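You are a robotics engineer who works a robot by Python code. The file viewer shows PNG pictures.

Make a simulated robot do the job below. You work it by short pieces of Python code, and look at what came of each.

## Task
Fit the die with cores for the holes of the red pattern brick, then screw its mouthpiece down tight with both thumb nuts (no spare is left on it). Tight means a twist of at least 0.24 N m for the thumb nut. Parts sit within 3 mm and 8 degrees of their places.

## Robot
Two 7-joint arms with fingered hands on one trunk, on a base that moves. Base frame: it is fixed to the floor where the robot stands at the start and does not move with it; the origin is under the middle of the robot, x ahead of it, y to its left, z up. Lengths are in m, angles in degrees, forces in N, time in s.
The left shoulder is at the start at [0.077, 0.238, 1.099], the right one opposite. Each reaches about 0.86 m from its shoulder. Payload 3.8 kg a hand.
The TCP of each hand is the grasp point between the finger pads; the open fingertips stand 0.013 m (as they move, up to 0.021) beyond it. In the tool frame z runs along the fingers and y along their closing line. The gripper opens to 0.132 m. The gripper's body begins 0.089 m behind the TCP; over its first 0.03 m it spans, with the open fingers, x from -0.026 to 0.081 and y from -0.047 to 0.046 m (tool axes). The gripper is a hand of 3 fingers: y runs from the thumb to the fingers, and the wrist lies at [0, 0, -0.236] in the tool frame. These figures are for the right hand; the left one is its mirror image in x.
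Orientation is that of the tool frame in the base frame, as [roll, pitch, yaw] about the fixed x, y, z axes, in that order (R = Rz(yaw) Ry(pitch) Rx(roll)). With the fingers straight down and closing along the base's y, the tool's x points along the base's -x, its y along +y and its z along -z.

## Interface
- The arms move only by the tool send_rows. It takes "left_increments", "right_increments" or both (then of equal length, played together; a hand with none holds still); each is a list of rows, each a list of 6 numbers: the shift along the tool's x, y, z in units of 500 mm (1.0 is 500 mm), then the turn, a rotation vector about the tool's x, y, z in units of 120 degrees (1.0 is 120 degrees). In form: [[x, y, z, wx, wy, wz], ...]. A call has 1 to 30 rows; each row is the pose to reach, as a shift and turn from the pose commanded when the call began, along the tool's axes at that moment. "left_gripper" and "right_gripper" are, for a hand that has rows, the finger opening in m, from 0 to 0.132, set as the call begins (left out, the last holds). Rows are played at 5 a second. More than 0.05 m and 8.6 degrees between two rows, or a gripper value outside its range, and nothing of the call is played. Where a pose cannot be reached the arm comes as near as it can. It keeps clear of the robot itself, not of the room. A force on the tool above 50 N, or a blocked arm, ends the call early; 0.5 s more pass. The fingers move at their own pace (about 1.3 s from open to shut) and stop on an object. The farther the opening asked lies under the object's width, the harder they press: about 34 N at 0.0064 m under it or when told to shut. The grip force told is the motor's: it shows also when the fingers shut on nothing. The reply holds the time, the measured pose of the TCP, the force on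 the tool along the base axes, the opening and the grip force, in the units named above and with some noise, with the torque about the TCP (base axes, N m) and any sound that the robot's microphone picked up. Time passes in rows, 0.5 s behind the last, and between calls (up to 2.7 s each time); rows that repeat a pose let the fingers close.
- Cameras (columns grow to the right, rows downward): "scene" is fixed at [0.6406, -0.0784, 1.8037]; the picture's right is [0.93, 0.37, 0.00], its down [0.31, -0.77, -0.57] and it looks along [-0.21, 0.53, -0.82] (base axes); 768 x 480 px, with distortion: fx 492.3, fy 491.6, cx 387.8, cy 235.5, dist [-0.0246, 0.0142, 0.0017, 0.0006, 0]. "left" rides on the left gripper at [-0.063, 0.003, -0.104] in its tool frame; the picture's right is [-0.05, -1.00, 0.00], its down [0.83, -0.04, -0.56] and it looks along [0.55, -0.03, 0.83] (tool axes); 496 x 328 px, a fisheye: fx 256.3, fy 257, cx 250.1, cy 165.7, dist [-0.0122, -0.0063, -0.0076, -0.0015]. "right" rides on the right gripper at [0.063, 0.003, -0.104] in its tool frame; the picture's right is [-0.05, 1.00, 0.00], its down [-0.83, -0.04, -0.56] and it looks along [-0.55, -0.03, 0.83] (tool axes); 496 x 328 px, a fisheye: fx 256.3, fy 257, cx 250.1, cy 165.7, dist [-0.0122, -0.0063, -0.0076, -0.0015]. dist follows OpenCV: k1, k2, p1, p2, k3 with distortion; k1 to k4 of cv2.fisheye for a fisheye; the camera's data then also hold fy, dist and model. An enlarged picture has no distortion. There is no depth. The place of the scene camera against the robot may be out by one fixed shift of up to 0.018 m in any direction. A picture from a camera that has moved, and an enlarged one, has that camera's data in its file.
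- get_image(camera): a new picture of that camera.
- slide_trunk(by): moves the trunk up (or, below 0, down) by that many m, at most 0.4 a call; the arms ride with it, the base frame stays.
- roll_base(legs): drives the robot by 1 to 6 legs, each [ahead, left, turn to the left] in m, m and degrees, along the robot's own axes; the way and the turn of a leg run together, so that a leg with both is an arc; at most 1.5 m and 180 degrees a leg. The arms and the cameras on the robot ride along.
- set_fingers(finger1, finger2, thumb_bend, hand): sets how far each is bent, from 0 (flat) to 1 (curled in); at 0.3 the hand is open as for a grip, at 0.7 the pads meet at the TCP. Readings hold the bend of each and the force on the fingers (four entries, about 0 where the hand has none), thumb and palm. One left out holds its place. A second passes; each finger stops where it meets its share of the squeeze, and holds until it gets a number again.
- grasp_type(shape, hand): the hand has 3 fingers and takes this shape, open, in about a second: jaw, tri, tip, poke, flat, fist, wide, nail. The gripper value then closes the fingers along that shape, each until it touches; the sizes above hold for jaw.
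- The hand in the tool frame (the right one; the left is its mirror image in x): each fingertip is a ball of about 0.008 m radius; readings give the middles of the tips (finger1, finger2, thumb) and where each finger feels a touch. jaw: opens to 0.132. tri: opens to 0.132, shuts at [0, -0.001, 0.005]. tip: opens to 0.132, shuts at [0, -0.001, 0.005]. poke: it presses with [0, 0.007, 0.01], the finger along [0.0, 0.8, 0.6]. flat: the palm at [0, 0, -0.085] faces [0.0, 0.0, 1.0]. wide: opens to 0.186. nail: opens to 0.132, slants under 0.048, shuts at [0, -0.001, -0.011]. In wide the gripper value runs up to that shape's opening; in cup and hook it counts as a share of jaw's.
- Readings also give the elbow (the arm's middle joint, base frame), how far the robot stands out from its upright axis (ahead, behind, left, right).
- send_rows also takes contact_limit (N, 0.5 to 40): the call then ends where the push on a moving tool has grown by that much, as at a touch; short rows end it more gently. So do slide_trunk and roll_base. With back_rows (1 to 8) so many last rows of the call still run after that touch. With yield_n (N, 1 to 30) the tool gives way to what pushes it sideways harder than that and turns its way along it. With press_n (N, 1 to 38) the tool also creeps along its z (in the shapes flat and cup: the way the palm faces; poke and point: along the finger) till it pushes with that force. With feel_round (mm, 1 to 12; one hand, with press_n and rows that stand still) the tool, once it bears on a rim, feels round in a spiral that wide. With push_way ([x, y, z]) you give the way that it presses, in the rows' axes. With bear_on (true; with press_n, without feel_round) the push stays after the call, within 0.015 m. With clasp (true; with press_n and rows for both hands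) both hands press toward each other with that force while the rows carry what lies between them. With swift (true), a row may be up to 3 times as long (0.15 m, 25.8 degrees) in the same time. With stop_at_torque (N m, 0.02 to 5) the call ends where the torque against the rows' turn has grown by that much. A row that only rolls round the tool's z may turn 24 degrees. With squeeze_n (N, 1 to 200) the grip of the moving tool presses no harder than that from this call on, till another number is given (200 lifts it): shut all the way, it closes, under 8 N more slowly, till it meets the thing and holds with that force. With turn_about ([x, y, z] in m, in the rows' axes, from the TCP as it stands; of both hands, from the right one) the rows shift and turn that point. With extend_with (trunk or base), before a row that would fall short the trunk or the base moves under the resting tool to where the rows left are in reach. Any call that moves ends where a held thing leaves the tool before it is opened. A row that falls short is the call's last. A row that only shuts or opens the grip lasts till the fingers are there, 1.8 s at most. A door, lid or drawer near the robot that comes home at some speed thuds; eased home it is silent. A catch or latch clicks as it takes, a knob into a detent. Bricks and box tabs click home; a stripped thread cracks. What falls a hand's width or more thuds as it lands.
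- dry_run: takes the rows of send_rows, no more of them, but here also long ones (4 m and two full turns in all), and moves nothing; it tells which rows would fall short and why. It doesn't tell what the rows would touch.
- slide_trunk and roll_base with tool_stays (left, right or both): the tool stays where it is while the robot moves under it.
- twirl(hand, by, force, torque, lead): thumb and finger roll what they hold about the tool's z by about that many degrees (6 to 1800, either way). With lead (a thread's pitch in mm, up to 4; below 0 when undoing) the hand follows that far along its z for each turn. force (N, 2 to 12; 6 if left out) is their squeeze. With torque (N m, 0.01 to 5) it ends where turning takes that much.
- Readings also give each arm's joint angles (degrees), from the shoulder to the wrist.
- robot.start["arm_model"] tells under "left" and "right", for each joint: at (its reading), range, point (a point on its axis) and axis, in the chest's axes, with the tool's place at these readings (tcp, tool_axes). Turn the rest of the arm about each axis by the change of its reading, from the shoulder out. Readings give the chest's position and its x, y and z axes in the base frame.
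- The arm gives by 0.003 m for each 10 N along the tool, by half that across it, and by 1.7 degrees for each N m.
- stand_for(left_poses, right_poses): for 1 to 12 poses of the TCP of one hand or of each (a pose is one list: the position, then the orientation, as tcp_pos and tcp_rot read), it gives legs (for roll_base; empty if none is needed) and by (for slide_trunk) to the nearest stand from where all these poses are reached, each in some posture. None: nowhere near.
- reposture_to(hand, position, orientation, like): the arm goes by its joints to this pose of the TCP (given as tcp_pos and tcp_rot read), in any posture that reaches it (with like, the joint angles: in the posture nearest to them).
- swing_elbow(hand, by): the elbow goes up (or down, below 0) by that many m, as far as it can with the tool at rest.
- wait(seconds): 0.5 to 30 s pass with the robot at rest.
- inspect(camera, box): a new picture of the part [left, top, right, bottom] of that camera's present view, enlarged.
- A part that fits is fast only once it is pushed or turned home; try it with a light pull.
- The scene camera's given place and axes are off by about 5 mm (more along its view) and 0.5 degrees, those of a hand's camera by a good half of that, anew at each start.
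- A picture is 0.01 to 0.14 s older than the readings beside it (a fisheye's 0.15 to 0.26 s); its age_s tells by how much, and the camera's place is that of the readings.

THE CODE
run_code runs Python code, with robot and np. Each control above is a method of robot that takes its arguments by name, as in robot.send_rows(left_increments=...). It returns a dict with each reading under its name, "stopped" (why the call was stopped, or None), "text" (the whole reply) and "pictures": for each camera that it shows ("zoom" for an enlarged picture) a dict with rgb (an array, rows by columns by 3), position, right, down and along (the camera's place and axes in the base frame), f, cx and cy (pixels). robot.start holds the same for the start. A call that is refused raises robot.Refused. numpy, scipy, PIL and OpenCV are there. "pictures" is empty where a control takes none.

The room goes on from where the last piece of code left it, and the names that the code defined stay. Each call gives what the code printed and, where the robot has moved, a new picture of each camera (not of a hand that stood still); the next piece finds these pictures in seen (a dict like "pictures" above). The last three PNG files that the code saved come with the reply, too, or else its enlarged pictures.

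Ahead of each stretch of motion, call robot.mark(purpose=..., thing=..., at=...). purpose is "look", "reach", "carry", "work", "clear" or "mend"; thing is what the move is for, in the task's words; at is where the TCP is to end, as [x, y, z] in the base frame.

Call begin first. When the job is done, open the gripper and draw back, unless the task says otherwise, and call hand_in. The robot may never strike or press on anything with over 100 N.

Request:
begin()

```text
The code runs in /workdir/runs/start0.
clock: 0.0
left_tcp_pos: [0.244, 0.3651, 1.1818]
left_tcp_rot: [-180.0, 0.0, 180.0]
left_wrist_force: [0.1, 0.5, 0.3]
left_ft_torque: [0.03, 0.01, -0.01]
left_width: 0.132
left_grasp_force: 0.1
left_shape: jaw
left_bend: [0.3, 0.3, 0.3]
left_finger forces: [0.0, 0.1, 0.0, 0.1, 0.1, 0.1]
left_fingertips: [[-0.0126, 0.0742, 0.005], [0.0115, 0.0745, 0.0043], [-0.0005, -0.0745, 0.0044]]
left_joint angles: [79.7, 130.6, -11.5, 115.3, -37.4, 115.2, -52.8]
left_elbow: [0.0257, 0.508, 1.2706]
right_tcp_pos: [0.3048, 0.0026, 1.1485]
right_tcp_rot: [180.0, 0.0, 180.0]
right_wrist_force: [-0.1, -0.1, 0.5]
right_ft_torque: [-0.03, 0.0, 0.03]
right_width: 0.1321
right_grasp_force: 0.1
right_shape: jaw
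right_bend: [0.3, 0.3, 0.3]
right_finger forces: [0.0, 0.0, 0.0, 0.1, 0.0, 0.0]
right_fingertips: [[0.0119, 0.0732, 0.0049], [-0.0121, 0.074, 0.0055], [0.0002, -0.0753, 0.004]]
right_joint angles: [131.4, 36.7, -44.9, 105.5, -57.9, 115.2, -158.9]
right_elbow: [0.374, -0.2518, 1.2449]
trunk travel left (down, up): [-0.4, 0.082]
robot x, y, heading: [-0.002, -0.0004, -0.1]
stands out: [0.448, 0.28, 0.588, 0.319]
chest position: [0.0328, -0.0001, 1.1008]
chest axes: [[0.9148, 0.0, -0.4039], [0.0, 1.0, 0.0], [0.4039, 0.0, 0.9148]]
at 0 s; pictures: scene, right, left
```

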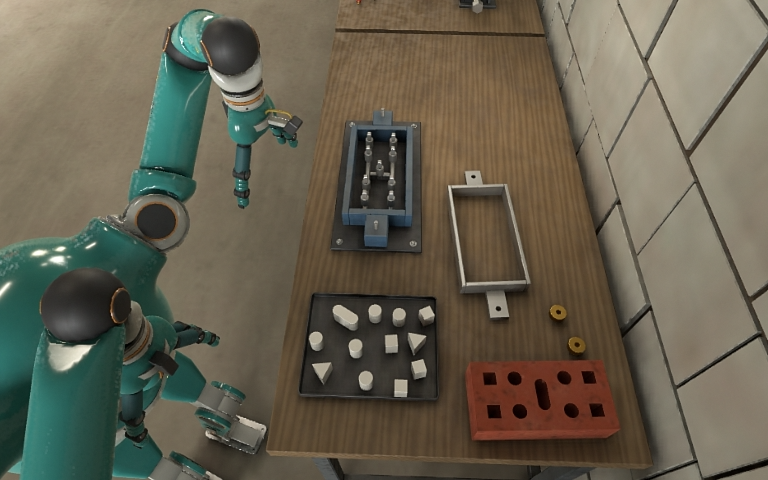

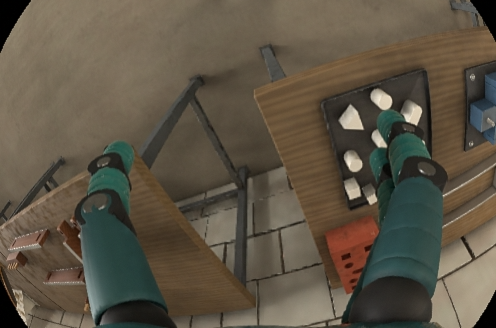

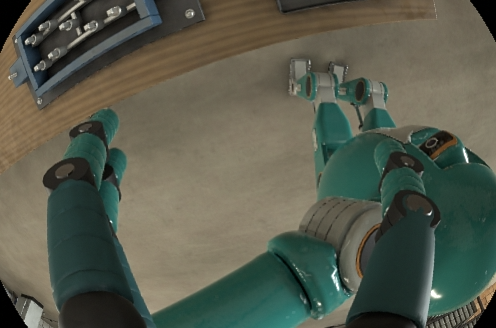

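```python
from PIL import Image
import cv2, json
print(robot.start.keys())
for k,p in robot.start['pictures'].items():
    print(k,{a:(b if a!='rgb' else b.shape) for a,b in p.items()})
Z={}
for n,b in dict(die=[310,100,450,260],tray=[290,280,450,410],brick=[455,290,635,450]).items():
    r=robot.inspect(camera='scene',box=b)
    Z[n]=r['pictures']['zoom']
    print(n,{a:(b if a!='rgb' else b.shape) for a,b in Z[n].items()})
print(robot.start['arm_model'])
```

```text
dict_keys(['stopped', 'text', 'clock', 'left_tcp_pos', 'left_tcp_rot', 'left_wrist_force', 'left_ft_torque', 'left_width', 'left_grasp_force', 'left_shape', 'left_bend', 'left_finger forces', 'left_fingertips', 'left_joint angles', 'left_elbow', 'right_tcp_pos', 'right_tcp_rot', 'right_wrist_force', 'right_ft_torque', 'right_width', 'right_grasp_force', 'right_shape', 'right_bend', 'right_finger forces', 'right_fingertips', 'right_joint angles', 'right_elbow', 'trunk travel left (down, up)', 'robot x, y, heading', 'stands out', 'chest position', 'chest axes', 'pictures', 'arm_model'])
scene {'position': array([ 0.6406, -0.0784,  1.8037]), 'right': array([0.9284, 0.3716, 0.    ]), 'down': array([ 0.3063, -0.765 , -0.5665]), 'along': array([-0.2105,  0.5259, -0.8241]), 'f': 492.3, 'cx': 387.8, 'cy': 235.5, 'fy': 491.6, 'dist': array([-0.0246,  0.0142,  0.0017,  0.0006,  0.    ]), 'model': 'radial', 'age_s': 0.083, 'rgb': (480, 768, 3)}
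right {'position': array([0.2415, 0.0052, 1.2529]), 'right': array([ 5.170e-02,  9.986e-01, -5.000e-04]), 'down': array([ 0.8311, -0.0426,  0.5545]), 'along': array([ 0.5537, -0.0291, -0.8322]), 'f': 256.3, 'cx': 250.1, 'cy': 165.7, 'fy': 257.0, 'dist': array([-0.0122, -0.0063, -0.0076, -0.0015]), 'model': 'fisheye', 'age_s': 0.221, 'rgb': (328, 496, 3)}
left {'position': array([0.3055, 0.3696, 1.285 ]), 'right': array([ 0.053 , -0.9985,  0.0014]), 'down': array([-0.8307, -0.0433,  0.5551]), 'along': array([-0.5542, -0.0307, -0.8318]), 'f': 256.3, 'cx': 250.1, 'cy': 165.7, 'fy': 257.0, 'dist': array([-0.0122, -0.0063, -0.0076, -0.0015]), 'model': 'fisheye', 'age_s': 0.169, 'rgb': (328, 496, 3)}
die {'position': array([ 0.6406, -0.0784,  1.8037]), 'right': array([0.9284, 0.3716, 0.    ]), 'down': array([ 0.3063, -0.765 , -0.5665]), 'along': array([-0.2105,  0.5259, -0.8241]), 'f': 1469.7, 'cx': 407.4, 'cy': 406.7, 'age_s': 0.083, 'rgb': (480, 768, 3)}
tray {'position': array([ 0.6406, -0.0784,  1.8037]), 'right': array([0.9284, 0.3716, 0.    ]), 'down': array([ 0.3063, -0.765 , -0.5665]), 'along': array([-0.2105,  0.5259, -0.8241]), 'f': 1810.8, 'cx': 449.9, 'cy': -164.0, 'age_s': 0.083, 'rgb': (480, 768, 3)}
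brick {'position': array([ 0.6406, -0.0784,  1.8037]), 'right': array([0.9284, 0.3716, 0.    ]), 'down': array([ 0.3063, -0.765 , -0.5665]), 'along': array([-0.2105,  0.5259, -0.8241]), 'f': 1465.9, 'cx': -86.2, 'cy': -162.6, 'age_s': 0.083, 'rgb': (480, 768, 3)}
{'left': {'at': [79.68, 130.56, -11.46, 115.29, -37.38, 115.16, -52.82], 'range': [[-66.0, 170.0], [-23.0, 147.0], [-147.0, 147.0], [2.0, 144.0], [-164.0, 164.0], [-115.0, 115.0], [-172.0, 172.0]], 'point': [[0.02, 0.1739, 0.0], [0.0401, 0.238, 0.016], [0.0023, 0.3207, 0.0488], [-0.0752, 0.508, 0.1524], [-0.0348, 0.4763, 0.2378], [0.0639, 0.3657, 0.3756], [0.0861, 0.3657, 0.3253]], 'axis': [[0.0, -0.9553, -0.2955], [0.1791, -0.2907, 0.9399], [0.3902, -0.856, -0.3391], [0.8496, 0.4768, -0.2257], [-0.4876, 0.5466, -0.6808], [0.553, 0.7968, 0.2436], [-0.4042, 0.0008, 0.9147]], 'slides': [False, False, False, False, False, False, False], 'tcp': [0.1594, 0.3655, 0.1594], 'tool_axes': [[-0.9147, -0.0001, -0.4042], [0.0003, 1.0, -0.0008], [0.4042, -0.0008, -0.9147]]}, 'right': {'at': [131.39, 36.69, -44.89, 105.53, -57.92, 115.16, -158.86], 'range': [[-66.0, 170.0], [-23.0, 147.0], [-147.0, 147.0], [2.0, 144.0], [-164.0, 164.0], [-115.0, 115.0], [-172.0, 172.0]], 'point': [[0.02, -0.1739, 0.0], [0.0353, -0.2329, 0.0324], [0.1037, -0.2459, 0.0995], [0.2547, -0.2515, 0.2697], [0.2278, -0.1683, 0.3177], [0.1326, 0.0025, 0.3697], [0.1548, 0.0025, 0.3194]], 'axis': [[0.0, -0.9553, 0.2955], [0.6611, -0.2217, -0.7168], [0.7072, -0.1347, 0.694], [-0.644, -0.5277, 0.5539], [-0.4703, 0.8441, 0.2573], [-0.8533, -0.3606, -0.3767], [0.4038, 0.0002, -0.9149]], 'slides': [False, False, False, False, False, False, False], 'tcp': [0.228, 0.0025, 0.1535], 'tool_axes': [[-0.9149, 0.0, -0.4038], [0.0, 1.0, 0.0002], [0.4038, 0.0002, -0.9149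]]}}
at 0 s; pictures: 002_zoom.png, 003_zoom.png, 004_zoom.png
```

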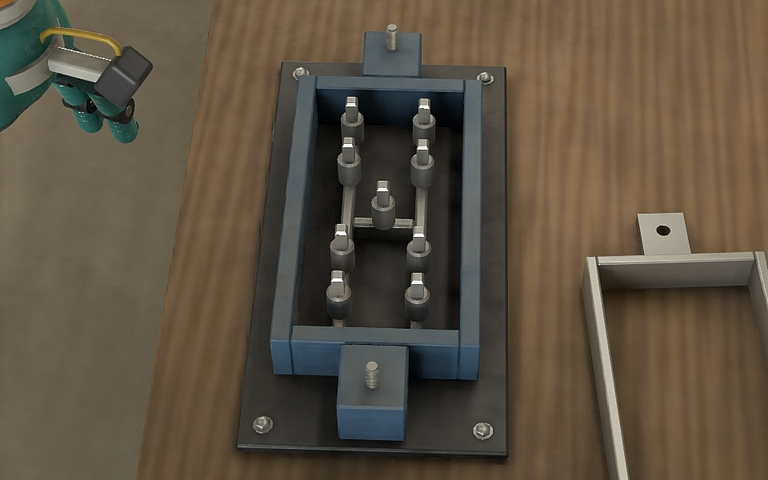

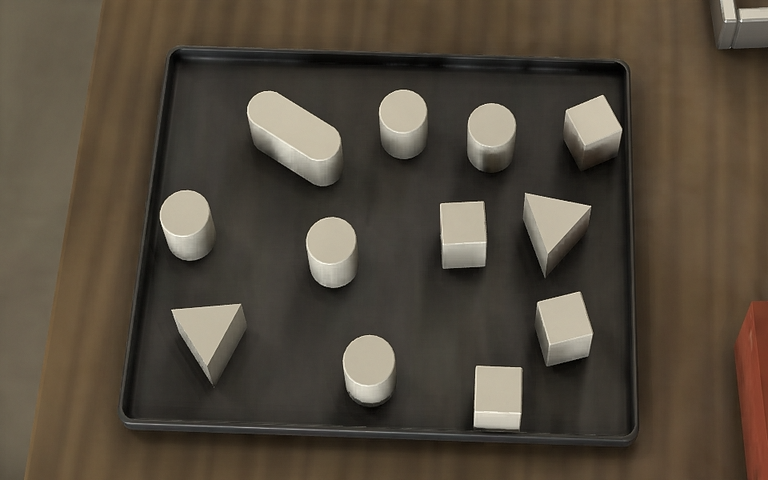

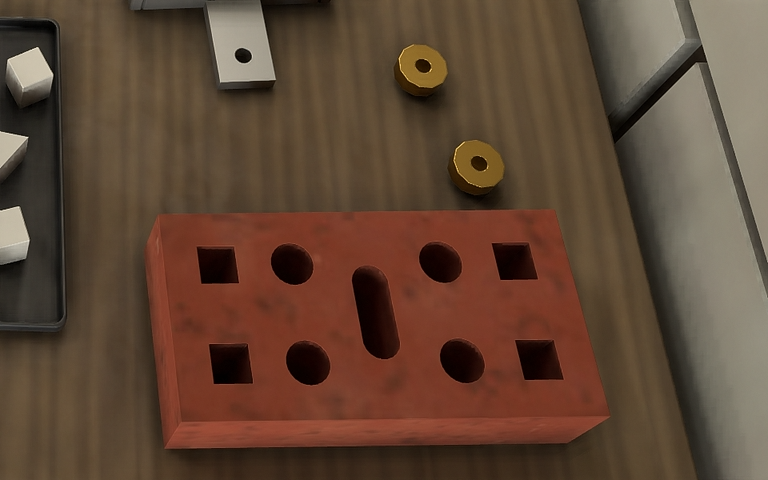

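```python
for n,b in dict(d1=[335,105,425,185],d2=[330,170,425,255],fr=[430,165,600,360]).items():
    r=robot.inspect(camera='scene',box=b)
    Z[n]=r['pictures']['zoom']
    print(n,{a:(b if a!='rgb' else b.shape) for a,b in Z[n].items()})
```

```text
d1 {'position': array([ 0.6406, -0.0784,  1.8037]), 'right': array([0.9284, 0.3716, 0.    ]), 'down': array([ 0.3063, -0.765 , -0.5665]), 'along': array([-0.2105,  0.5259, -0.8241]), 'f': 2933.3, 'cx': 430.6, 'cy': 781.3, 'age_s': 0.083, 'rgb': (480, 768, 3)}
d2 {'position': array([ 0.6406, -0.0784,  1.8037]), 'right': array([0.9284, 0.3716, 0.    ]), 'down': array([ 0.3063, -0.765 , -0.5665]), 'along': array([-0.2105,  0.5259, -0.8241]), 'f': 2771.4, 'cx': 442.0, 'cy': 369.7, 'age_s': 0.083, 'rgb': (480, 768, 3)}
fr {'position': array([ 0.6406, -0.0784,  1.8037]), 'right': array([0.9284, 0.3716, 0.    ]), 'down': array([ 0.3063, -0.765 , -0.5665]), 'along': array([-0.2105,  0.5259, -0.8241]), 'f': 1205.4, 'cx': 71.3, 'cy': 173.9, 'age_s': 0.083, 'rgb': (480, 768, 3)}
at 0 s; pictures: 005_zoom.png, 006_zoom.png, 007_zoom.png
```

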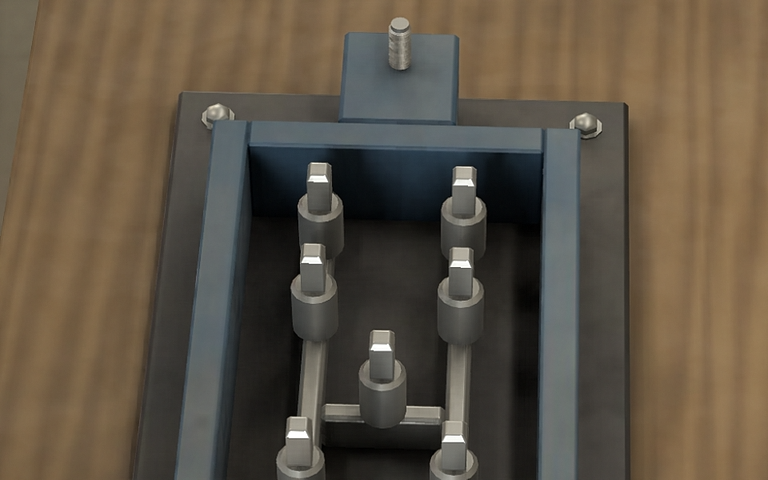

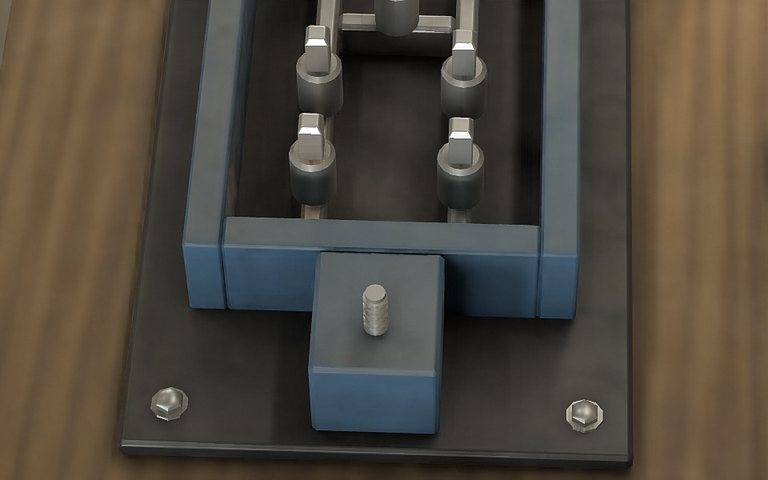

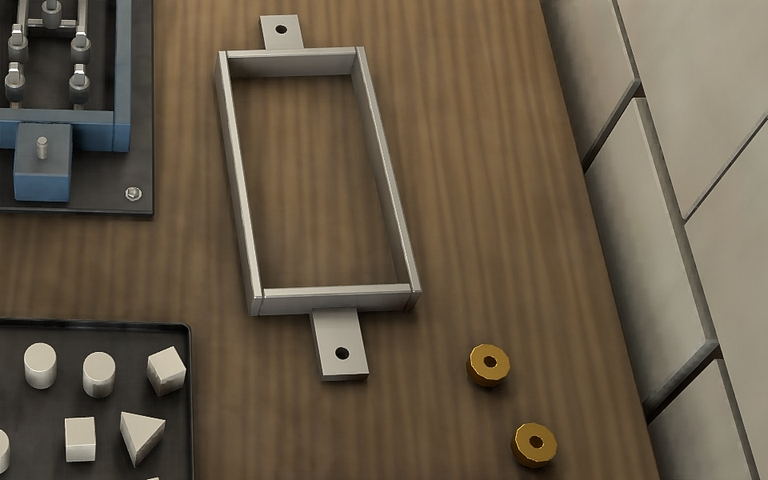

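```python
def info(p): return {a:(b if a!='rgb' else b.shape) for a,b in p.items()}
for n,c,b in [('l1','left',[0,0,210,130]),('r1','right',[300,50,496,215]),('r2','right',[240,60,440,300])]:
    r=robot.inspect(camera=c,box=b)
    Z[n]=r['pictures']['zoom']
    print(n,info(Z[n]))
```

```text
l1 {'position': array([0.3055, 0.3696, 1.285 ]), 'right': array([ 0.053 , -0.9985,  0.0014]), 'down': array([-0.8307, -0.0433,  0.5551]), 'along': array([-0.5542, -0.0307, -0.8318]), 'f': 247.6, 'cx': 530.7, 'cy': 530.7, 'age_s': 0.169, 'rgb': (496, 496, 3)}
r1 {'position': array([0.2415, 0.0052, 1.2529]), 'right': array([ 5.170e-02,  9.986e-01, -5.000e-04]), 'down': array([ 0.8311, -0.0426,  0.5545]), 'along': array([ 0.5537, -0.0291, -0.8322]), 'f': 308.9, 'cx': -61.5, 'cy': 330.6, 'age_s': 0.221, 'rgb': (496, 496, 3)}
r2 {'position': array([0.2415, 0.0052, 1.2529]), 'right': array([ 5.170e-02,  9.986e-01, -5.000e-04]), 'down': array([ 0.8311, -0.0426,  0.5545]), 'along': array([ 0.5537, -0.0291, -0.8322]), 'f': 372.5, 'cx': 53.6, 'cy': 210.4, 'age_s': 0.221, 'rgb': (496, 496, 3)}
at 0 s; pictures: 008_zoom.png, 009_zoom.png, 010_zoom.png
```

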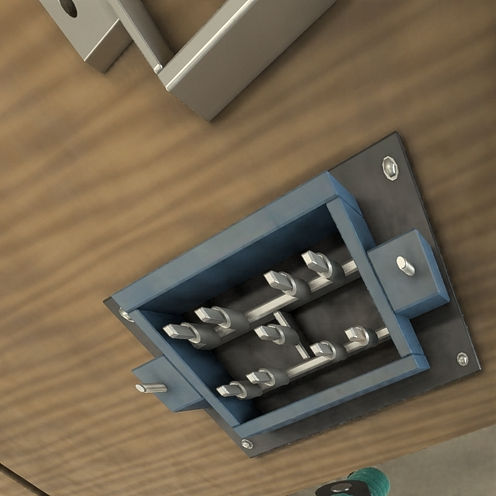

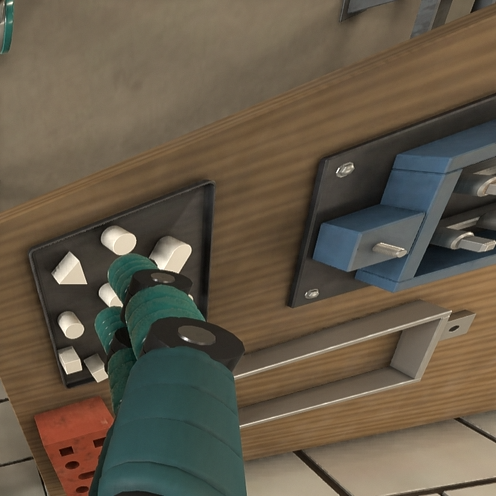

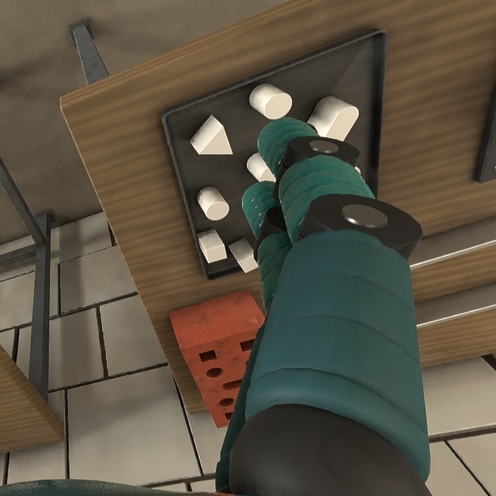

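```python
from scipy.spatial.transform import Rotation as Rot
from scipy.optimize import least_squares
def axes(p): return np.array([p['right'],p['down'],p['along']],float)
def ray(p,u,v):
    f=p['f'];fy=p.get('fy',f)
    m=p.get('model',None)
    if m=='fisheye':
        K=np.array([[f,0,p['cx']],[0,fy,p['cy']],[0,0,1.]])
        xd=(u-p['cx'])/f; yd=(v-p['cy'])/fy
        td=np.hypot(xd,yd); k=p['dist']; t=td
        for i in range(30):
            t=td/(1+k[0]*t**2+k[1]*t**4+k[2]*t**6+k[3]*t**8)
        d=np.array([np.sin(t)*xd/max(td,1e-9),np.sin(t)*yd/max(td,1e-9),np.cos(t)])
    elif m=='radial':
        K=np.array([[f,0,p['cx']],[0,fy,p['cy']],[0,0,1.]])
        x=cv2.undistortPoints(np.array([[[u,v]]],float),K,np.array(p['dist'],float))[0,0]
        d=np.array([x[0],x[1],1.])
    else:
        d=np.array([(u-p['cx'])/f,(v-p['cy'])/fy,1.])
    d=axes(p).T@d
    return np.array(p['position'],float),d/np.linalg.norm(d)
def proj(p,X):
    X=np.atleast_2d(np.array(X,float)); c=(X-np.array(p['position']))@axes(p).T
    f=p['f'];fy=p.get('fy',f);m=p.get('model',None)
    if m=='fisheye':
        r=np.hypot(c[:,0],c[:,1]); t=np.arctan2(r,c[:,2]); k=p['dist']
        td=t*(1+k[0]*t**2+k[1]*t**4+k[2]*t**6+k[3]*t**8)
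        x=td*c[:,0]/np.maximum(r,1e-9); y=td*c[:,1]/np.maximum(r,1e-9)
    else:
        x=c[:,0]/c[:,2]; y=c[:,1]/c[:,2]
        if m=='radial':
            k1,k2,p1,p2,k3=p['dist']; r2=x*x+y*y; s=1+k1*r2+k2*r2**2+k3*r2**3
            x,y=x*s+2*p1*x*y+p2*(r2+2*x*x), y*s+p1*(r2+2*y*y)+2*p2*x*y
    return np.stack([f*x+p['cx'],fy*y+p['cy']],1)
def onz(p,u,v,z):
    o,d=ray(p,u,v); return o+d*(z-o[2])/d[2]
def tri(obs):
    A=np.zeros((3,3));b=np.zeros(3);R=[]
    for p,u,v in obs:
        o,d=ray(p,u,v);M=np.eye(3)-np.outer(d,d);A+=M;b+=M@o;R.append((o,d))
    X=np.linalg.solve(A,b)
    return X,[round(1000*np.linalg.norm(np.cross(X-o,d)),1) for o,d in R]
np.set_printoptions(precision=4,suppress=True,linewidth=160)
pts={
 'screw near right':[(Z['d2'],584,412),(Z['l1'],391,167),(Z['r1'],312,294)],
 'screw near left':[(Z['d2'],169,400),(Z['l1'],462,358),(Z['r1'],346,170)],
 'stud near':[(Z['d2'],375,292),(Z['l1'],401,262),(Z['r1'],402,252)],
 'stud far':[(Z['d1'],400,23),(Z['l1'],140,388)],
 'screw far left':[(Z['d1'],217,113),(Z['l1'],247,444)],
 'screw far right':[(Z['d1'],586,122),(Z['l1'],127,314)],
 'plate nr':[(Z['d2'],632,458),(Z['l1'],397,131),(Z['r1'],291,305)],
 'plate nl':[(Z['d2'],120,444),(Z['l1'],481,370),(Z['r1'],326,158)],
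}
for k,o in pts.items():
    print(k,tri(o), tri(o[1:]) if len(o)>2 else '')
```

```text
screw near right (array([0.4651, 0.5201, 0.8658]), [np.float64(3.1), np.float64(2.2), np.float64(3.2)]) (array([0.4691, 0.5237, 0.8594]), [np.float64(0.7), np.float64(0.7)])
screw near left (array([0.3067, 0.4641, 0.8639]), [np.float64(4.0), np.float64(2.6), np.float64(2.9)]) (array([0.3088, 0.4665, 0.8582]), [np.float64(0.4), np.float64(0.4)])
stud near (array([0.3821, 0.5027, 0.9286]), [np.float64(3.1), np.float64(2.7), np.float64(2.6)]) (array([0.3847, 0.5056, 0.9237]), [np.float64(1.3), np.float64(1.3)])
stud far (array([0.2577, 0.842 , 0.9375]), [np.float64(0.2), np.float64(0.2)]) 
screw far left (array([0.1757, 0.8211, 0.8743]), [np.float64(0.4), np.float64(0.4)]) 
screw far right (array([0.3326, 0.8817, 0.8715]), [np.float64(0.1), np.float64(0.1)]) 
plate nr (array([0.489 , 0.5118, 0.8574]), [np.float64(2.9), np.float64(3.7), np.float64(3.4)]) (array([0.4929, 0.5148, 0.8514]), [np.float64(2.6), np.float64(2.6)])
plate nl (array([0.2943, 0.4402, 0.8578]), [np.float64(3.5), np.float64(2.0), np.float64(2.6)]) (array([0.2958, 0.4413, 0.8533]), [np.float64(0.4), np.float64(0.4)])
at 0 s; pictures: none, as the robot has not moved
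```

```python
for n,b in dict(lt=[220,110,320,215],rt=[105,310,235,455]).items():
    r=robot.inspect(camera='scene',box=b)
    Z[n]=r['pictures']['zoom']
def Rof(r,h): return Rot.from_euler('xyz',r[h+'_tcp_rot'],degrees=True).as_matrix()
def tips(r,h): return np.array(r[h+'_tcp_pos'])+np.array(r[h+'_fingertips'])@Rof(r,h).T
print(proj(Z['lt'],tips(r,'left')),proj(Z['rt'],tips(r,'right')))
print(r.keys())
print(r['text'])
```

```text
Traceback (most recent call last):
  File "code5", line 7, in <module>
    print(proj(Z['lt'],tips(r,'left')),proj(Z['rt'],tips(r,'right')))
                       ~~~~^^^^^^^^^^
  File "code5", line 6, in tips
    def tips(r,h): return np.array(r[h+'_tcp_pos'])+np.array(r[h+'_fingertips'])@Rof(r,h).T
                                   ~^^^^^^^^^^^^^^
KeyError: 'left_tcp_pos'
at 0 s; pictures: 011_zoom.png, 012_zoom.png
```

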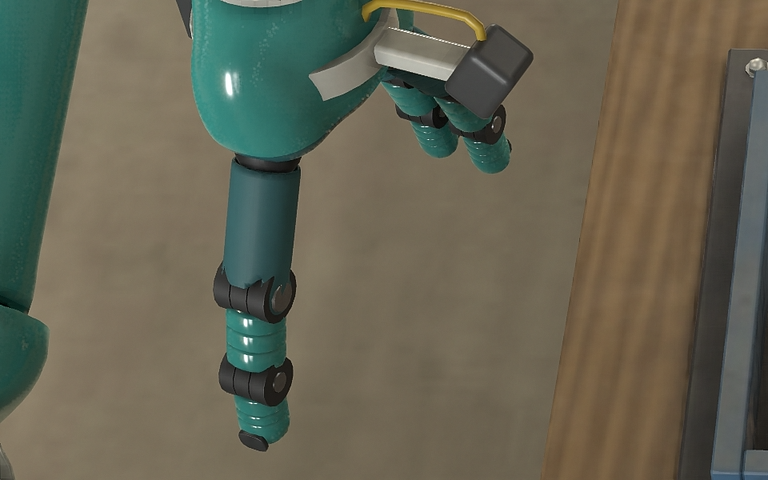

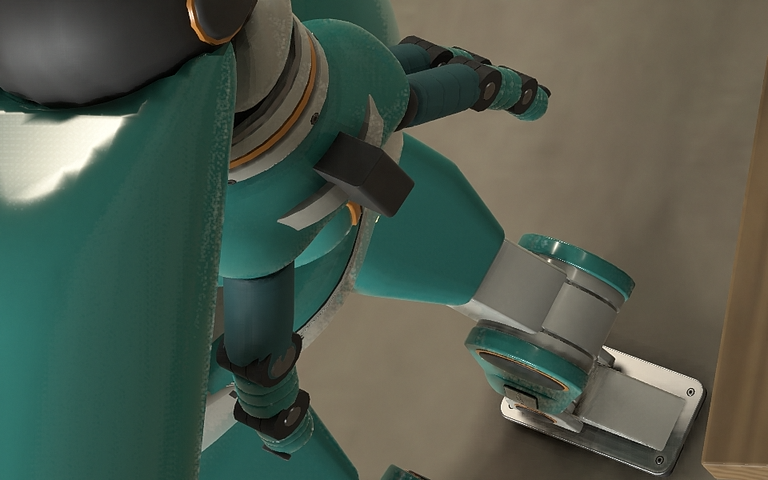

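```python
S=robot.start
print(proj(Z['lt'],tips(S,'left')),proj(Z['rt'],tips(S,'right')))
for n,b in dict(t1=[300,295,375,360],t2=[365,295,445,360],t3=[345,345,440,405]).items():
    r=robot.inspect(camera='scene',box=b)
    Z[n]=r['pictures']['zoom']; print(info(Z[n]))
```

```text
[[498.8239 166.5997]
 [444.2917 148.3423]
 [271.6284 435.854 ]] [[489.028  100.4824]
 [537.8375 118.9892]
 [292.3519 450.9989]]
{'position': array([ 0.6406, -0.0784,  1.8037]), 'right': array([0.9284, 0.3716, 0.    ]), 'down': array([ 0.3063, -0.765 , -0.5665]), 'along': array([-0.2105,  0.5259, -0.8241]), 'f': 3623.9, 'cx': 754.9, 'cy': -438.8, 'age_s': 0.083, 'rgb': (480, 768, 3)}
{'position': array([ 0.6406, -0.0784,  1.8037]), 'right': array([0.9284, 0.3716, 0.    ]), 'down': array([ 0.3063, -0.765 , -0.5665]), 'along': array([-0.2105,  0.5259, -0.8241]), 'f': 3628.5, 'cx': 257.3, 'cy': -439.3, 'age_s': 0.083, 'rgb': (480, 768, 3)}
{'position': array([ 0.6406, -0.0784,  1.8037]), 'right': array([0.9284, 0.3716, 0.    ]), 'down': array([ 0.3063, -0.765 , -0.5665]), 'along': array([-0.2105,  0.5259, -0.8241]), 'f': 3916.4, 'cx': 346.8, 'cy': -872.1, 'age_s': 0.083, 'rgb': (480, 768, 3)}
at 0 s; pictures: 013_zoom.png, 014_zoom.png, 015_zoom.png
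```

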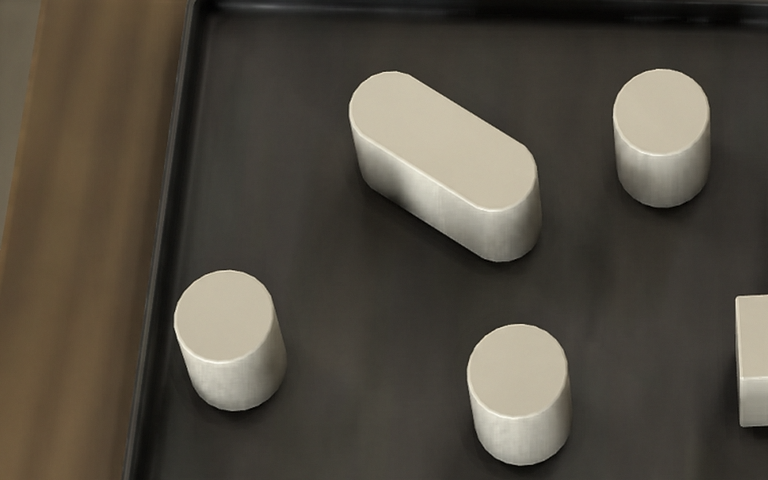

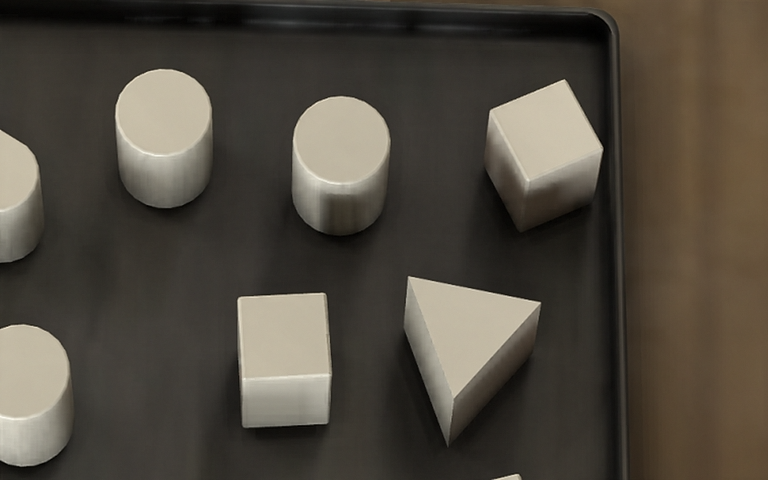

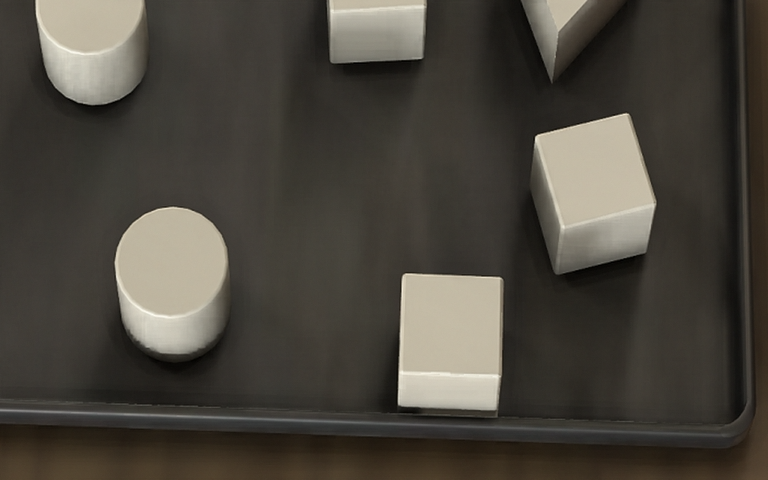

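```python
def corr(p,dp,dr):
    q=dict(p); Rm=Rot.from_rotvec(dr).as_matrix()
    q['position']=np.array(p['position'])+dp
    for k in('right','down','along'): q[k]=Rm@np.array(p[k])
    return q
cam_of={'l1':'left','r1':'right','r2':'right'}
def cname(n): return cam_of.get(n,'scene')
obs={
 'snr':[('d2',584,412),('l1',391,167),('r1',312,294)],
 'snl':[('d2',169,400),('l1',462,358),('r1',346,170)],
 'sfl':[('d1',217,113),('l1',247,444)],
 'sfr':[('d1',586,122),('l1',127,314)],
 'stn':[('d2',375,292),('l1',401,262),('r1',402,252)],
 'stf':[('d1',400,23),('l1',140,388)],
 'pnr':[('d2',632,458),('l1',397,131),('r1',291,305)],
 'pnl':[('d2',120,444),('l1',481,370),('r1',326,158)],
 'triA':[('tray',172,309),('r2',212,115)],
 'triB':[('tray',241,304),('r2',232,154)],
 'triC':[('tray',208,359),('r2',198,154)],
 'cyl':[('t1',224,316),('r2',277,104)],
 'cyl2':[('t3',172,262),('r2',216,208)],
}
grp={'snr':0,'snl':0,'sfl':0,'sfr':0,'stn':1,'stf':1,'pnr':2,'pnl':2,'triA':3,'triB':3,'triC':3,'cyl':3,'cyl2':3}
known=[('lt',490,155,tips(S,'left')[0]),('lt',437,138,tips(S,'left')[1]),('lt',263,424,tips(S,'left')[2]),('rt',530,103,tips(S,'right')[1]),('rt',287,434,tips(S,'right')[2])]
names=list(obs)
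X0=np.array([tri([(Z[n],u,v) for n,u,v in obs[k]])[0] for k in names])
def unpack(x):
    C={c:(x[6*i:6*i+3],x[6*i+3:6*i+6]) for i,c in enumerate(['scene','left','right'])}
    zz=x[18:22]; XY=x[22:].reshape(-1,2)
    return C,zz,XY
def res(x):
    C,zz,XY=unpack(x); o=[]
    for c in C:
        o+=list(C[c][0]/(0.010 if c=='scene' else 0.002))+list(C[c][1]/np.radians(0.35 if c=='scene' else 0.25))
    for k,xy in zip(names,XY):
        for n,u,v in obs[k]:
            q=corr(Z[n],*C[cname(n)]); o+=list((proj(q,[*xy,zz[grp[k]]])[0]-[u,v])/(2.0 if cname(n)=='scene' else 1.2))
    for n,u,v,X in known:
        q=corr(Z[n],*C['scene']); o+=list((proj(q,X)[0]-[u,v])/4)
    return np.array(o)
x0=np.r_[np.zeros(18),0.86,0.925,0.855,0.88,X0[:,:2].ravel()]
sol=least_squares(res,x0); C,zz,XY=unpack(sol.x)
print(sol.cost); 
for c in C: print(c,C[c][0]*1000,np.degrees(C[c][1]))
print(zz); print(dict(zip(names,XY)))
print(np.round(sol.fun[18:],1))
cov=np.linalg.inv(sol.jac.T@sol.jac); print(np.sqrt(np.diag(cov))[:26]*1000)
```

```text
46.46196012673707
scene [ 8.1892 -3.991   2.0757] [-0.0098  0.0183  0.1683]
left [ 0.0107 -0.9312 -0.9494] [-0.1381 -0.0351 -0.1273]
right [ 1.1362  2.4167 -0.3115] [ 0.1029 -0.0781 -0.1625]
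[0.8652 0.9294 0.8587 0.8854]
{'snr': array([0.4678, 0.5191]), 'snl': array([0.3092, 0.4615]), 'sfl': array([0.175, 0.827]), 'sfr': array([0.3346, 0.8851]), 'stn': array([0.3847, 0.5008]), 'stf': array([0.2585, 0.8478]), 'pnr': array([0.4923, 0.5098]), 'pnl': array([0.297 , 0.4383]), 'triA': array([0.3863, 0.1679]), 'triB': array([0.4227, 0.1884]), 'triC': array([0.4203, 0.1542]), 'cyl': array([0.3714, 0.222 ]), 'cyl2': array([0.4955, 0.1853])}
[-0.2  0.1 -0.3 -0.2 -0.  -0.3  0.8  0.1  0.7  0.3  0.1 -0.8 -0.1  0.1 -0.2  0.  -0.4  0.  -0.2 -0.3 -0.  -0.3  0.1  0.2 -0.2  0.4  0.1 -0.4  0.5 -0.3 -0.3
 -0.2 -0.2  0.3 -0.3  1.6  0.2 -0.2 -0.  -0.2 -0.4 -0.5 -4.   2.1  4.6  4.4  1.4 -0.5 -1.3 -1.8  1.3  1.1  0.5 -2.1  0.4 -0.5 -1.4 -0.9 -0.  -0.4 -1.   0.4
  0.3  0.5  0.1  0.2  0.3 -0.2  0.2  0.4 -0.2 -0.8]
[3.2735 3.0943 3.1904 3.7264 4.1547 2.7346 1.5722 1.6494 1.7132 3.2482 3.4056 2.9179 1.6733 1.3415 1.7133 3.093  3.4903 3.1339 3.0402 2.8095 3.0389 2.8822
 1.5993 2.6062 1.6172 2.3572]
at 0 s; pictures: none, as the robot has not moved
```

```python
for k in ('triA','triB','triC'): obs.pop(k)
names=list(obs)
X0=np.array([tri([(Z[n],u,v) for n,u,v in obs[k]])[0] for k in names])
x0=np.r_[np.zeros(18),0.86,0.925,0.855,0.88,X0[:,:2].ravel()]
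sol=least_squares(res,x0); C,zz,XY=unpack(sol.x)
print(sol.cost,zz)
for c in C: print(c,C[c][0]*1000,np.degrees(C[c][1]))
P=dict(zip(names,XY))
def SC(p): return corr(p,*C['scene'])
def W(n,u,v,z): return onz(SC(Z[n]),u,v,z)
dc=(P['stn']+P['stf'])/2; ax=P['stf']-P['stn']; print(dc,np.linalg.norm(ax),np.degrees(np.arctan2(ax[1],ax[0])))
ax2=(P['sfl']+P['sfr']-P['snl']-P['snr'])/2; print(np.linalg.norm(ax2),np.degrees(np.arctan2(ax2[1],ax2[0])),(P['sfl']+P['sfr']+P['snl']+P['snr'])/4)
ey=ax/np.linalg.norm(ax); ex=np.array([ey[1],-ey[0]])
def D(X): return np.array([(X[:2]-dc)@ex,(X[:2]-dc)@ey,X[2]])*1000
# pins by triangulation
pin={'a':[('d1',319,170),('l1',222,390)],'b':[('d1',464,173),('l1',167,329)],'c':[('d1',312,250),('l1',251,377)],'d':[('d1',461,254),('l1',200,313)],'e':[('d1',382,337),('l1',260,331)],'f':[('d2',317,32),('l1',317,348)],'g':[('d2',463,36),('l1',269,277)],'h':[('d2',310,121),('l1',350,333)],'i':[('d2',461,124),('l1',307,257)]}
for k,o in pin.items():
    X,e=tri([(corr(Z[n],*C[cname(n)]),u,v) for n,u,v in o]); print(k,D(X),e)
def height(n,top,bot,zb=None,zt=None):
    q=SC(Z[n])
    if zt is not None:
        X=onz(q,*top,zt); f=lambda z: proj(q,[X[0],X[1],z[0]])[0]-bot
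    else:
        X=onz(q,*bot,zb); f=lambda z: proj(q,[X[0],X[1],z[0]])[0]-top
    s=least_squares(f,[0.87]); return s.x[0],X
zp=zz[2]
print('plate bottom',height('d2',(120,444),(121,453),zt=zp))
print('wall top',height('d2',(577,256),(574,319),zb=zp))
print('block top',height('d2',(440,374),(438,435),zb=zp))
print('cube',height('t2',(331,374),(328,424),zt=zz[3]))
print('cube',height('t3',(562,226),(558,274),zt=zz[3]))
print('frame',height('fr',(421,291),(414,309),zb=0.851))
```

```text
4.799115821372622 [0.8639 0.9286 0.8574 0.8858]
scene [ 6.8336 -4.7204  0.3483] [ 0.0858 -0.0157  0.1134]
left [-0.2007 -0.2993 -1.3556] [-0.1083 -0.0004 -0.1474]
right [0.3365 0.1297 0.9336] [ 0.1011 -0.0916 -0.1025]
[0.3214 0.6755] 0.3698058228068474 109.94207610811712
0.3902984181567356 110.03781838301136 [0.3214 0.6748]
a [-30.8412  94.1997 925.8105] [np.float64(0.1), np.float64(0.1)]
b [ 30.7833  92.4431 928.5869] [np.float64(0.7), np.float64(0.7)]
c [-30.9975  46.3702 926.5652] [np.float64(0.2), np.float64(0.2)]
d [ 30.901   46.2458 926.7182] [np.float64(0.3), np.float64(0.3)]
e [  0.1525  -1.9457 926.516 ] [np.float64(0.1), np.float64(0.1)]
f [-31.1192 -51.8713 928.0456] [np.float64(0.8), np.float64(0.8)]
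g [ 30.5712 -49.6824 927.184 ] [np.float64(0.5), np.float64(0.5)]
h [-30.8705 -97.1445 925.6507] [np.float64(0.2), np.float64(0.2)]
i [ 31.1292 -97.1309 926.4632] [np.float64(0.2), np.float64(0.2)]
plate bottom (np.float64(0.8508242231576778), array([0.2966, 0.4393, 0.8574]))
wall top (np.float64(0.9014952092014964), array([0.4463, 0.5672, 0.8574]))
block top (np.float64(0.9015000096317243), array([0.4151, 0.4918, 0.8574]))
cube (np.float64(0.8500922467474625), array([0.5282, 0.2677, 0.8858]))
cube (np.float64(0.8511183889208496), array([0.5783, 0.2283, 0.8858]))
frame (np.float64(0.882718362740848), array([0.7409, 0.5051, 0.851 ]))
at 0 s; pictures: none, as the robot has not moved
```

```python
print('shoulder',height('d1',(382,337),(382,373),zt=0.9265), height('d2',(461,124),(461,159),zt=0.9265))
print('tang w',np.linalg.norm(W('d1',370,352,0.923)-W('d1',394,352,0.923)),'post',np.linalg.norm(W('d1',358,373,0.905)-W('d1',406,373,0.905)))
print('stud w',np.linalg.norm(W('d2',363,297,0.927)-W('d2',387,297,0.927)))
print('walls outer',[D(W('d2',u,v,0.9015)) for u,v in[(184,243),(577,256),(226,216),(539,227)]],[D(W('d1',u,v,0.9015)) for u,v in[(214,121),(580,129),(250,146),(542,152)]])
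print('block',[D(W('d2',u,v,0.9015)) for u,v in[(318,252),(444,256),(309,368),(440,374)]])
zc=0.885
cubes={'q1':('t2',[(238,297),(326,293),(331,374),(242,378)]),'q2':('t2',[(489,111),(565,80),(603,149),(527,181)]),'q3':('t3',[(535,136),(629,113),(656,203),(562,227)]),'q4':('t3',[(402,273),(503,277),(501,376),(399,372)])}
core={}
for k,(n,c) in cubes.items():
    Q=np.array([W(n,u,v,zc) for u,v in c]); e=np.roll(Q,-1,0)-Q
    a=np.degrees(np.arctan2(e[:,1],e[:,0]))%90
    print(k,Q.mean(0),np.linalg.norm(e,axis=1),a); core[k]=(Q.mean(0),a.mean())
cy={'c1':('t1',(224,316),(175,316),(274,316)),'c2':('t1',(518,370),(468,370),(568,370)),'c3':('t2',(164,112),(116,112),(212,112)),'c4':('t2',(341,139),(293,139),(390,139)),'c5':('t3',(172,262),(116,262),(229,262))}
for k,(n,c,l,r_) in cy.items():
    print(k,W(n,*c,zc),np.linalg.norm(W(n,*l,zc)-W(n,*r_,zc))); core[k]=(W(n,*c,zc),0)
a=W('t1',391,110,zc);b=W('t1',493,169,zc); print('obl',(a+b)/2,np.linalg.norm(a-b),np.degrees(np.arctan2(*(b-a)[1::-1])))
print('tri',W('t2',468,326,zc),W('tray',207,324,zc))
print('tray',[W('tray',u,v,0.862) for u,v in[(170,46),(631,60),(638,436),(121,422)]])
zb=height('brick',(165,448),(165,448),zb=0.851)
print('brick h',height('brick',(609,416),(570,442),zb=0.851))
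zb=0.92
zb=height('brick',(609,416),(570,442),zb=0.851)[0]
print([W('brick',u,v,zb) for u,v in[(159,215),(556,210),(609,416),(180,422)]])
print('sq',np.linalg.norm(W('brick',197,247,zb)-W('brick',235,247,zb)),'rd',np.linalg.norm(W('brick',271,263,zb)-W('brick',313,263,zb)),'slot',np.linalg.norm(W('brick',366,266,zb)-W('brick',385,359,zb)))
print('frame holes',W('fr',281,30,0.856),W('fr',342,353,0.856))
print('frame',[W('fr',u,v,0.882) for u,v in[(218,52),(364,47),(421,291),(251,298)]])
print('nuts',W('brick',423,65,0.863),W('brick',479,163,0.863),np.linalg.norm(W('brick',399,65,0.863)-W('brick',447,65,0.863)))
for n,b in dict(f1=[440,165,520,215],f2=[455,270,535,325],nu=[535,298,600,360]).items():
    r=robot.inspect(camera='scene',box=b)
    Z[n]=r['pictures']['zoom']
```

```text
shoulder (np.float64(0.9052159538508538), array([0.3222, 0.674 , 0.9265])) (np.float64(0.9038745652305703), array([0.3838, 0.5945, 0.9265]))
tang w 0.009737137726722443 post 0.01976366712735695
stud w 0.009393937979636164
walls outer [array([ -80.5609, -143.5385,  901.5   ]), array([  79.8804, -144.5178,  901.5   ]), array([ -64.5207, -129.0406,  901.5   ]), array([  64.2001, -130.1973,  901.5   ])] [array([-81.1463, 148.4794, 901.5   ]), array([ 80.6718, 149.1521, 901.5   ]), array([-64.1353, 133.2878, 901.5   ]), array([ 64.0999, 134.0851, 901.5   ])]
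block [array([ -25.6006, -146.2006,  901.5   ]), array([  25.7749, -146.4265,  901.5   ]), array([ -25.7078, -203.6655,  901.5   ]), array([  26.1951, -204.7193,  901.5   ])]
q1 [0.5125 0.2735 0.885 ] [0.0238 0.023  0.0237 0.023 ] [24.7205 24.6317 24.6516 24.7584]
q2 [0.5576 0.3567 0.885 ] [0.0236 0.0231 0.0235 0.0233] [45.7593 46.1675 46.1155 46.5188]
q3 [0.5809 0.2446 0.885 ] [0.0237 0.023  0.0235 0.0232] [36.0151 35.9131 36.3947 36.5277]
q4 [0.5621 0.1967 0.885 ] [0.024  0.0234 0.0238 0.0234] [19.6498 19.4908 19.7035 19.7571]
c1 [0.3712 0.2223 0.885 ] 0.026658276245583642
c2 [0.4508 0.2379 0.885 ] 0.02669159665221472
c3 [0.4571 0.3221 0.885 ] 0.02673092402587347
c4 [0.5058 0.3329 0.885 ] 0.02688688919216768
c5 [0.4953 0.1857 0.885 ] 0.026845175692429998
obl [0.4037 0.2916 0.885 ] 0.03423293660252305 -9.600785690614115
tri [0.5573 0.2944 0.885 ] [0.4095 0.1718 0.885 ]
tray [array([0.3095, 0.3199, 0.862 ]), array([0.5626, 0.412 , 0.862 ]), array([0.6354, 0.208 , 0.862 ]), array([0.3854, 0.115 , 0.862 ])]
brick h (np.float64(0.9136221299057994), array([0.9458, 0.2585, 0.851 ]))
[array([0.6687, 0.2774, 0.9136]), array([0.8991, 0.3737, 0.9136]), array([0.9452, 0.2591, 0.9136]), array([0.7153, 0.1629, 0.9136])]
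sq 0.02351451320032077 rd 0.02582893875433787 slot 0.055724717284794265
frame holes [0.5386 0.7738 0.856 ] [0.6921 0.4362 0.856 ]
frame [array([0.4915, 0.6987, 0.882 ]), array([0.6251, 0.7596, 0.882 ]), array([0.7395, 0.5057, 0.882 ]), array([0.6042, 0.4437, 0.882 ])]
nuts [0.8114 0.4724 0.863 ] [0.8604 0.4137 0.863 ] 0.03382738659995207
at 0 s; pictures: 016_zoom.png, 017_zoom.png, 018_zoom.png
```

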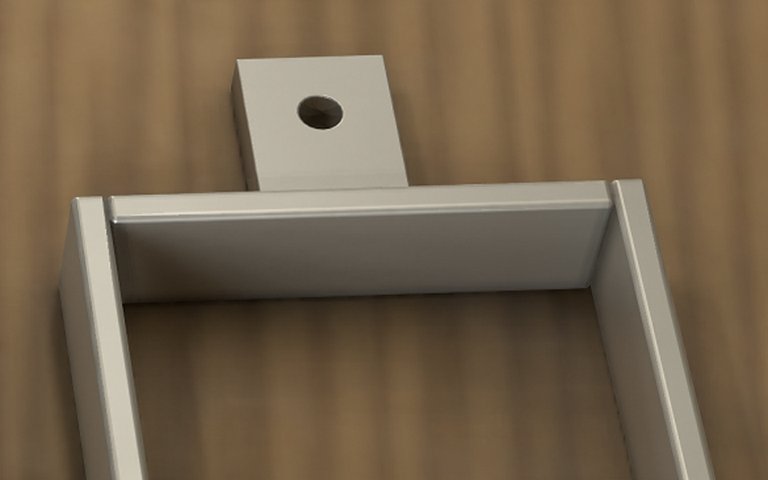

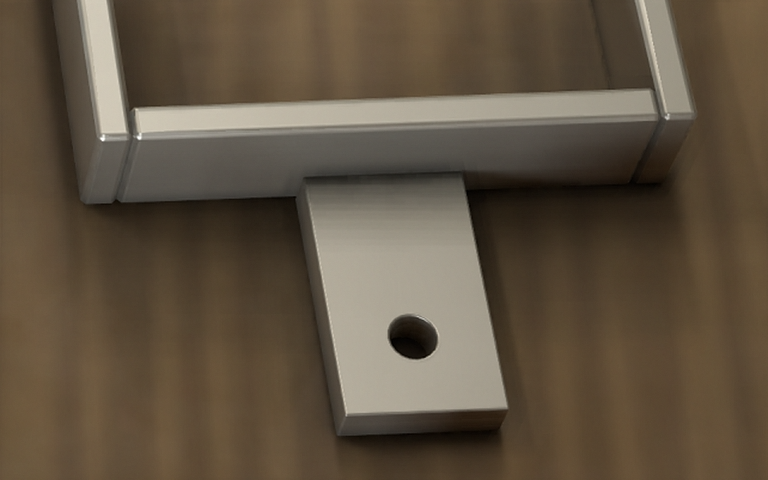

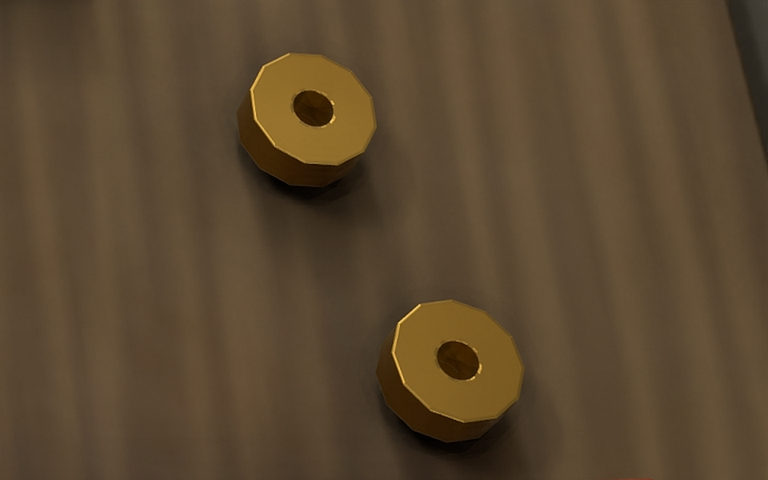

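```python
def DW(x,y,z): 
    p=dc+ex*x+ey*y; return np.array([p[0],p[1],z])
print('table corners',[D(onz(SC(S['pictures']['scene']),u,v,0.851)) for u,v in[(267,453),(651,467),(336,31),(545,35)]])
core['ob']=(np.array([0.4037,0.2916,0.885]),-9.6)
for k in core: print(k,D(core[k][0]))
def pose(p,yaw): return [float(p[0]),float(p[1]),float(p[2]),180,0,float((yaw+180)%360-180)]
A=[pose([*core['ob'][0][:2],0.878],170),pose([*core['c1'][0][:2],0.878],110),pose([*core['q2'][0][:2],0.878],136),pose([*core['q3'][0][:2],0.878],126),pose([*core['q4'][0][:2],0.878],110),pose(DW(0,0,0.93),200),pose(DW(.031,.096,0.93),110),pose(DW(-.031,.096,0.97),110),pose(DW(-.031,-.096,0.97),110)]
Fm=[pose([0.615,0.605,0.87],114.5)]
N=[pose([0.811,0.472,0.865],110),pose([0.860,0.414,0.865],110)]
for nm,ps in [('cores',A),('cores+frame',A+Fm),('all',A+Fm+N),('nuts',N+[pose(DW(0,-.185,0.93),110),pose(DW(0,.185,0.93),110)])]:
    r=robot.stand_for(right_poses=ps); print(nm,r['text'] if r else r)
```

```text
table corners [array([-176.0257, -652.9417,  851.    ]), array([ 512.553 , -652.7923,  851.    ]), array([-175.2013,  652.7977,  851.    ]), array([516.5778, 656.6256, 851.    ])]
q1 [  42.515  -443.1129  885.    ]
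q2 [ 113.2947 -380.2773  885.    ]
q3 [  96.9781 -493.6552  885.    ]
q4 [  62.9866 -532.2539  885.    ]
c1 [-107.7822 -443.0257  885.    ]
c2 [ -27.559 -455.535  885.   ]
c3 [   7.0432 -378.5054  885.    ]
c4 [  56.4783 -385.0046  885.    ]
c5 [  -3.6067 -519.7585  885.    ]
ob [ -53.5748 -388.9999  885.    ]
cores legs: [[0.0, 0.525, 0.0], [0.0, 0.0, 15.0]]
by: 0.0
cores+frame legs: [[0.0, 0.6, 0.0], [0.0, 0.0, 15.0]]
by: 0.0
all legs: None
by: None
nuts legs: [[0.075, 0.225, 0.0], [0.0, 0.0, 90.0]]
by: 0.0
at 0 s; pictures: scene
```

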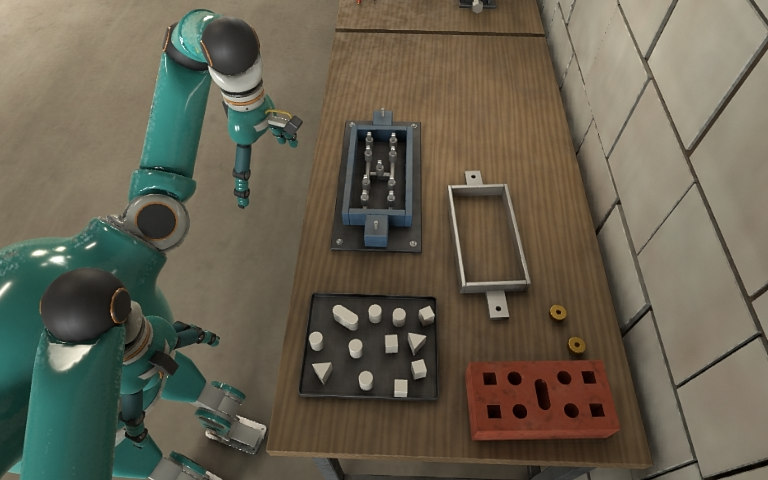

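```python
sp=SC(S['pictures']['scene']); lp=S['pictures']['left']
print('foot',onz(sp,265,440,0.02))
for z in (0.85,1.0): print(z,onz(sp,168,310,z),onz(lp,345,130,z),onz(lp,380,127,z))
im=Image.fromarray(np.array(sp['rgb'])).resize((1536,960),Image.BICUBIC); a=np.array(im)
for z,col in [(0.85,(255,0,0))]:
    for x in (0.0,0.1,0.2):
        uv=proj(sp,[[x,y,z] for y in np.linspace(-0.15,0.3,10)])*2
        cv2.polylines(a,[uv.astype(np.int32)],False,col,1)
Image.fromarray(a[300:,:800]).save('body.png')
a=np.array(Image.fromarray(np.array(lp['rgb'])).resize((1488,984),Image.BICUBIC))
for x in (0.0,0.1,0.2):
    uv=proj(lp,[[x,y,0.85] for y in np.linspace(-0.3,0.3,13)])*3
    cv2.polylines(a,[uv.astype(np.int32)],False,(255,0,0),1)
Image.fromarray(a).save('body2.png')
AM=S['arm_model']
def fk(h,q):
    m=AM[h]; R=np.eye(3); t=np.zeros(3); pts=[]
    for i in range(7):
        p=np.array(m['point'][i]); a=np.array(m['axis'][i]); a=a/np.linalg.norm(a)
        pts.append(R@p+t)
        Ri=Rot.from_rotvec(a*np.radians(q[i]-m['at'][i])).as_matrix()
        t=t+R@(p-Ri@p); R=R@Ri
    return R@np.array(m['tcp'])+t, R@np.array(m['tool_axes']).T, np.array(pts)
print(fk('right',AM['right']['at'])[:2])
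Rc=np.array(S['chest axes']).T; pc=np.array(S['chest position'])
p,R,_=fk('right',AM['right']['at']); print(pc+Rc@p,Rc@R)
```

```text
foot [0.117  0.1097 0.02  ]
0.85 [0.0384 0.1718 0.85  ] [0.1095 0.1716 0.85  ] [0.124  0.0939 0.85  ]
1.0 [0.1342 0.1317 1.    ] [0.1771 0.2399 1.    ] [0.1866 0.189  1.    ]
(array([0.228 , 0.0025, 0.1535]), array([[-0.9149,  0.    ,  0.4038],
       [ 0.    ,  1.    ,  0.0002],
       [-0.4038,  0.0002, -0.9149]]))
[0.3034 0.0024 1.1491] [[-1.      0.0001 -0.0001]
 [ 0.      1.      0.0002]
 [ 0.0001  0.0002 -1.    ]]
at 0 s; pictures: body.png, body2.png
```

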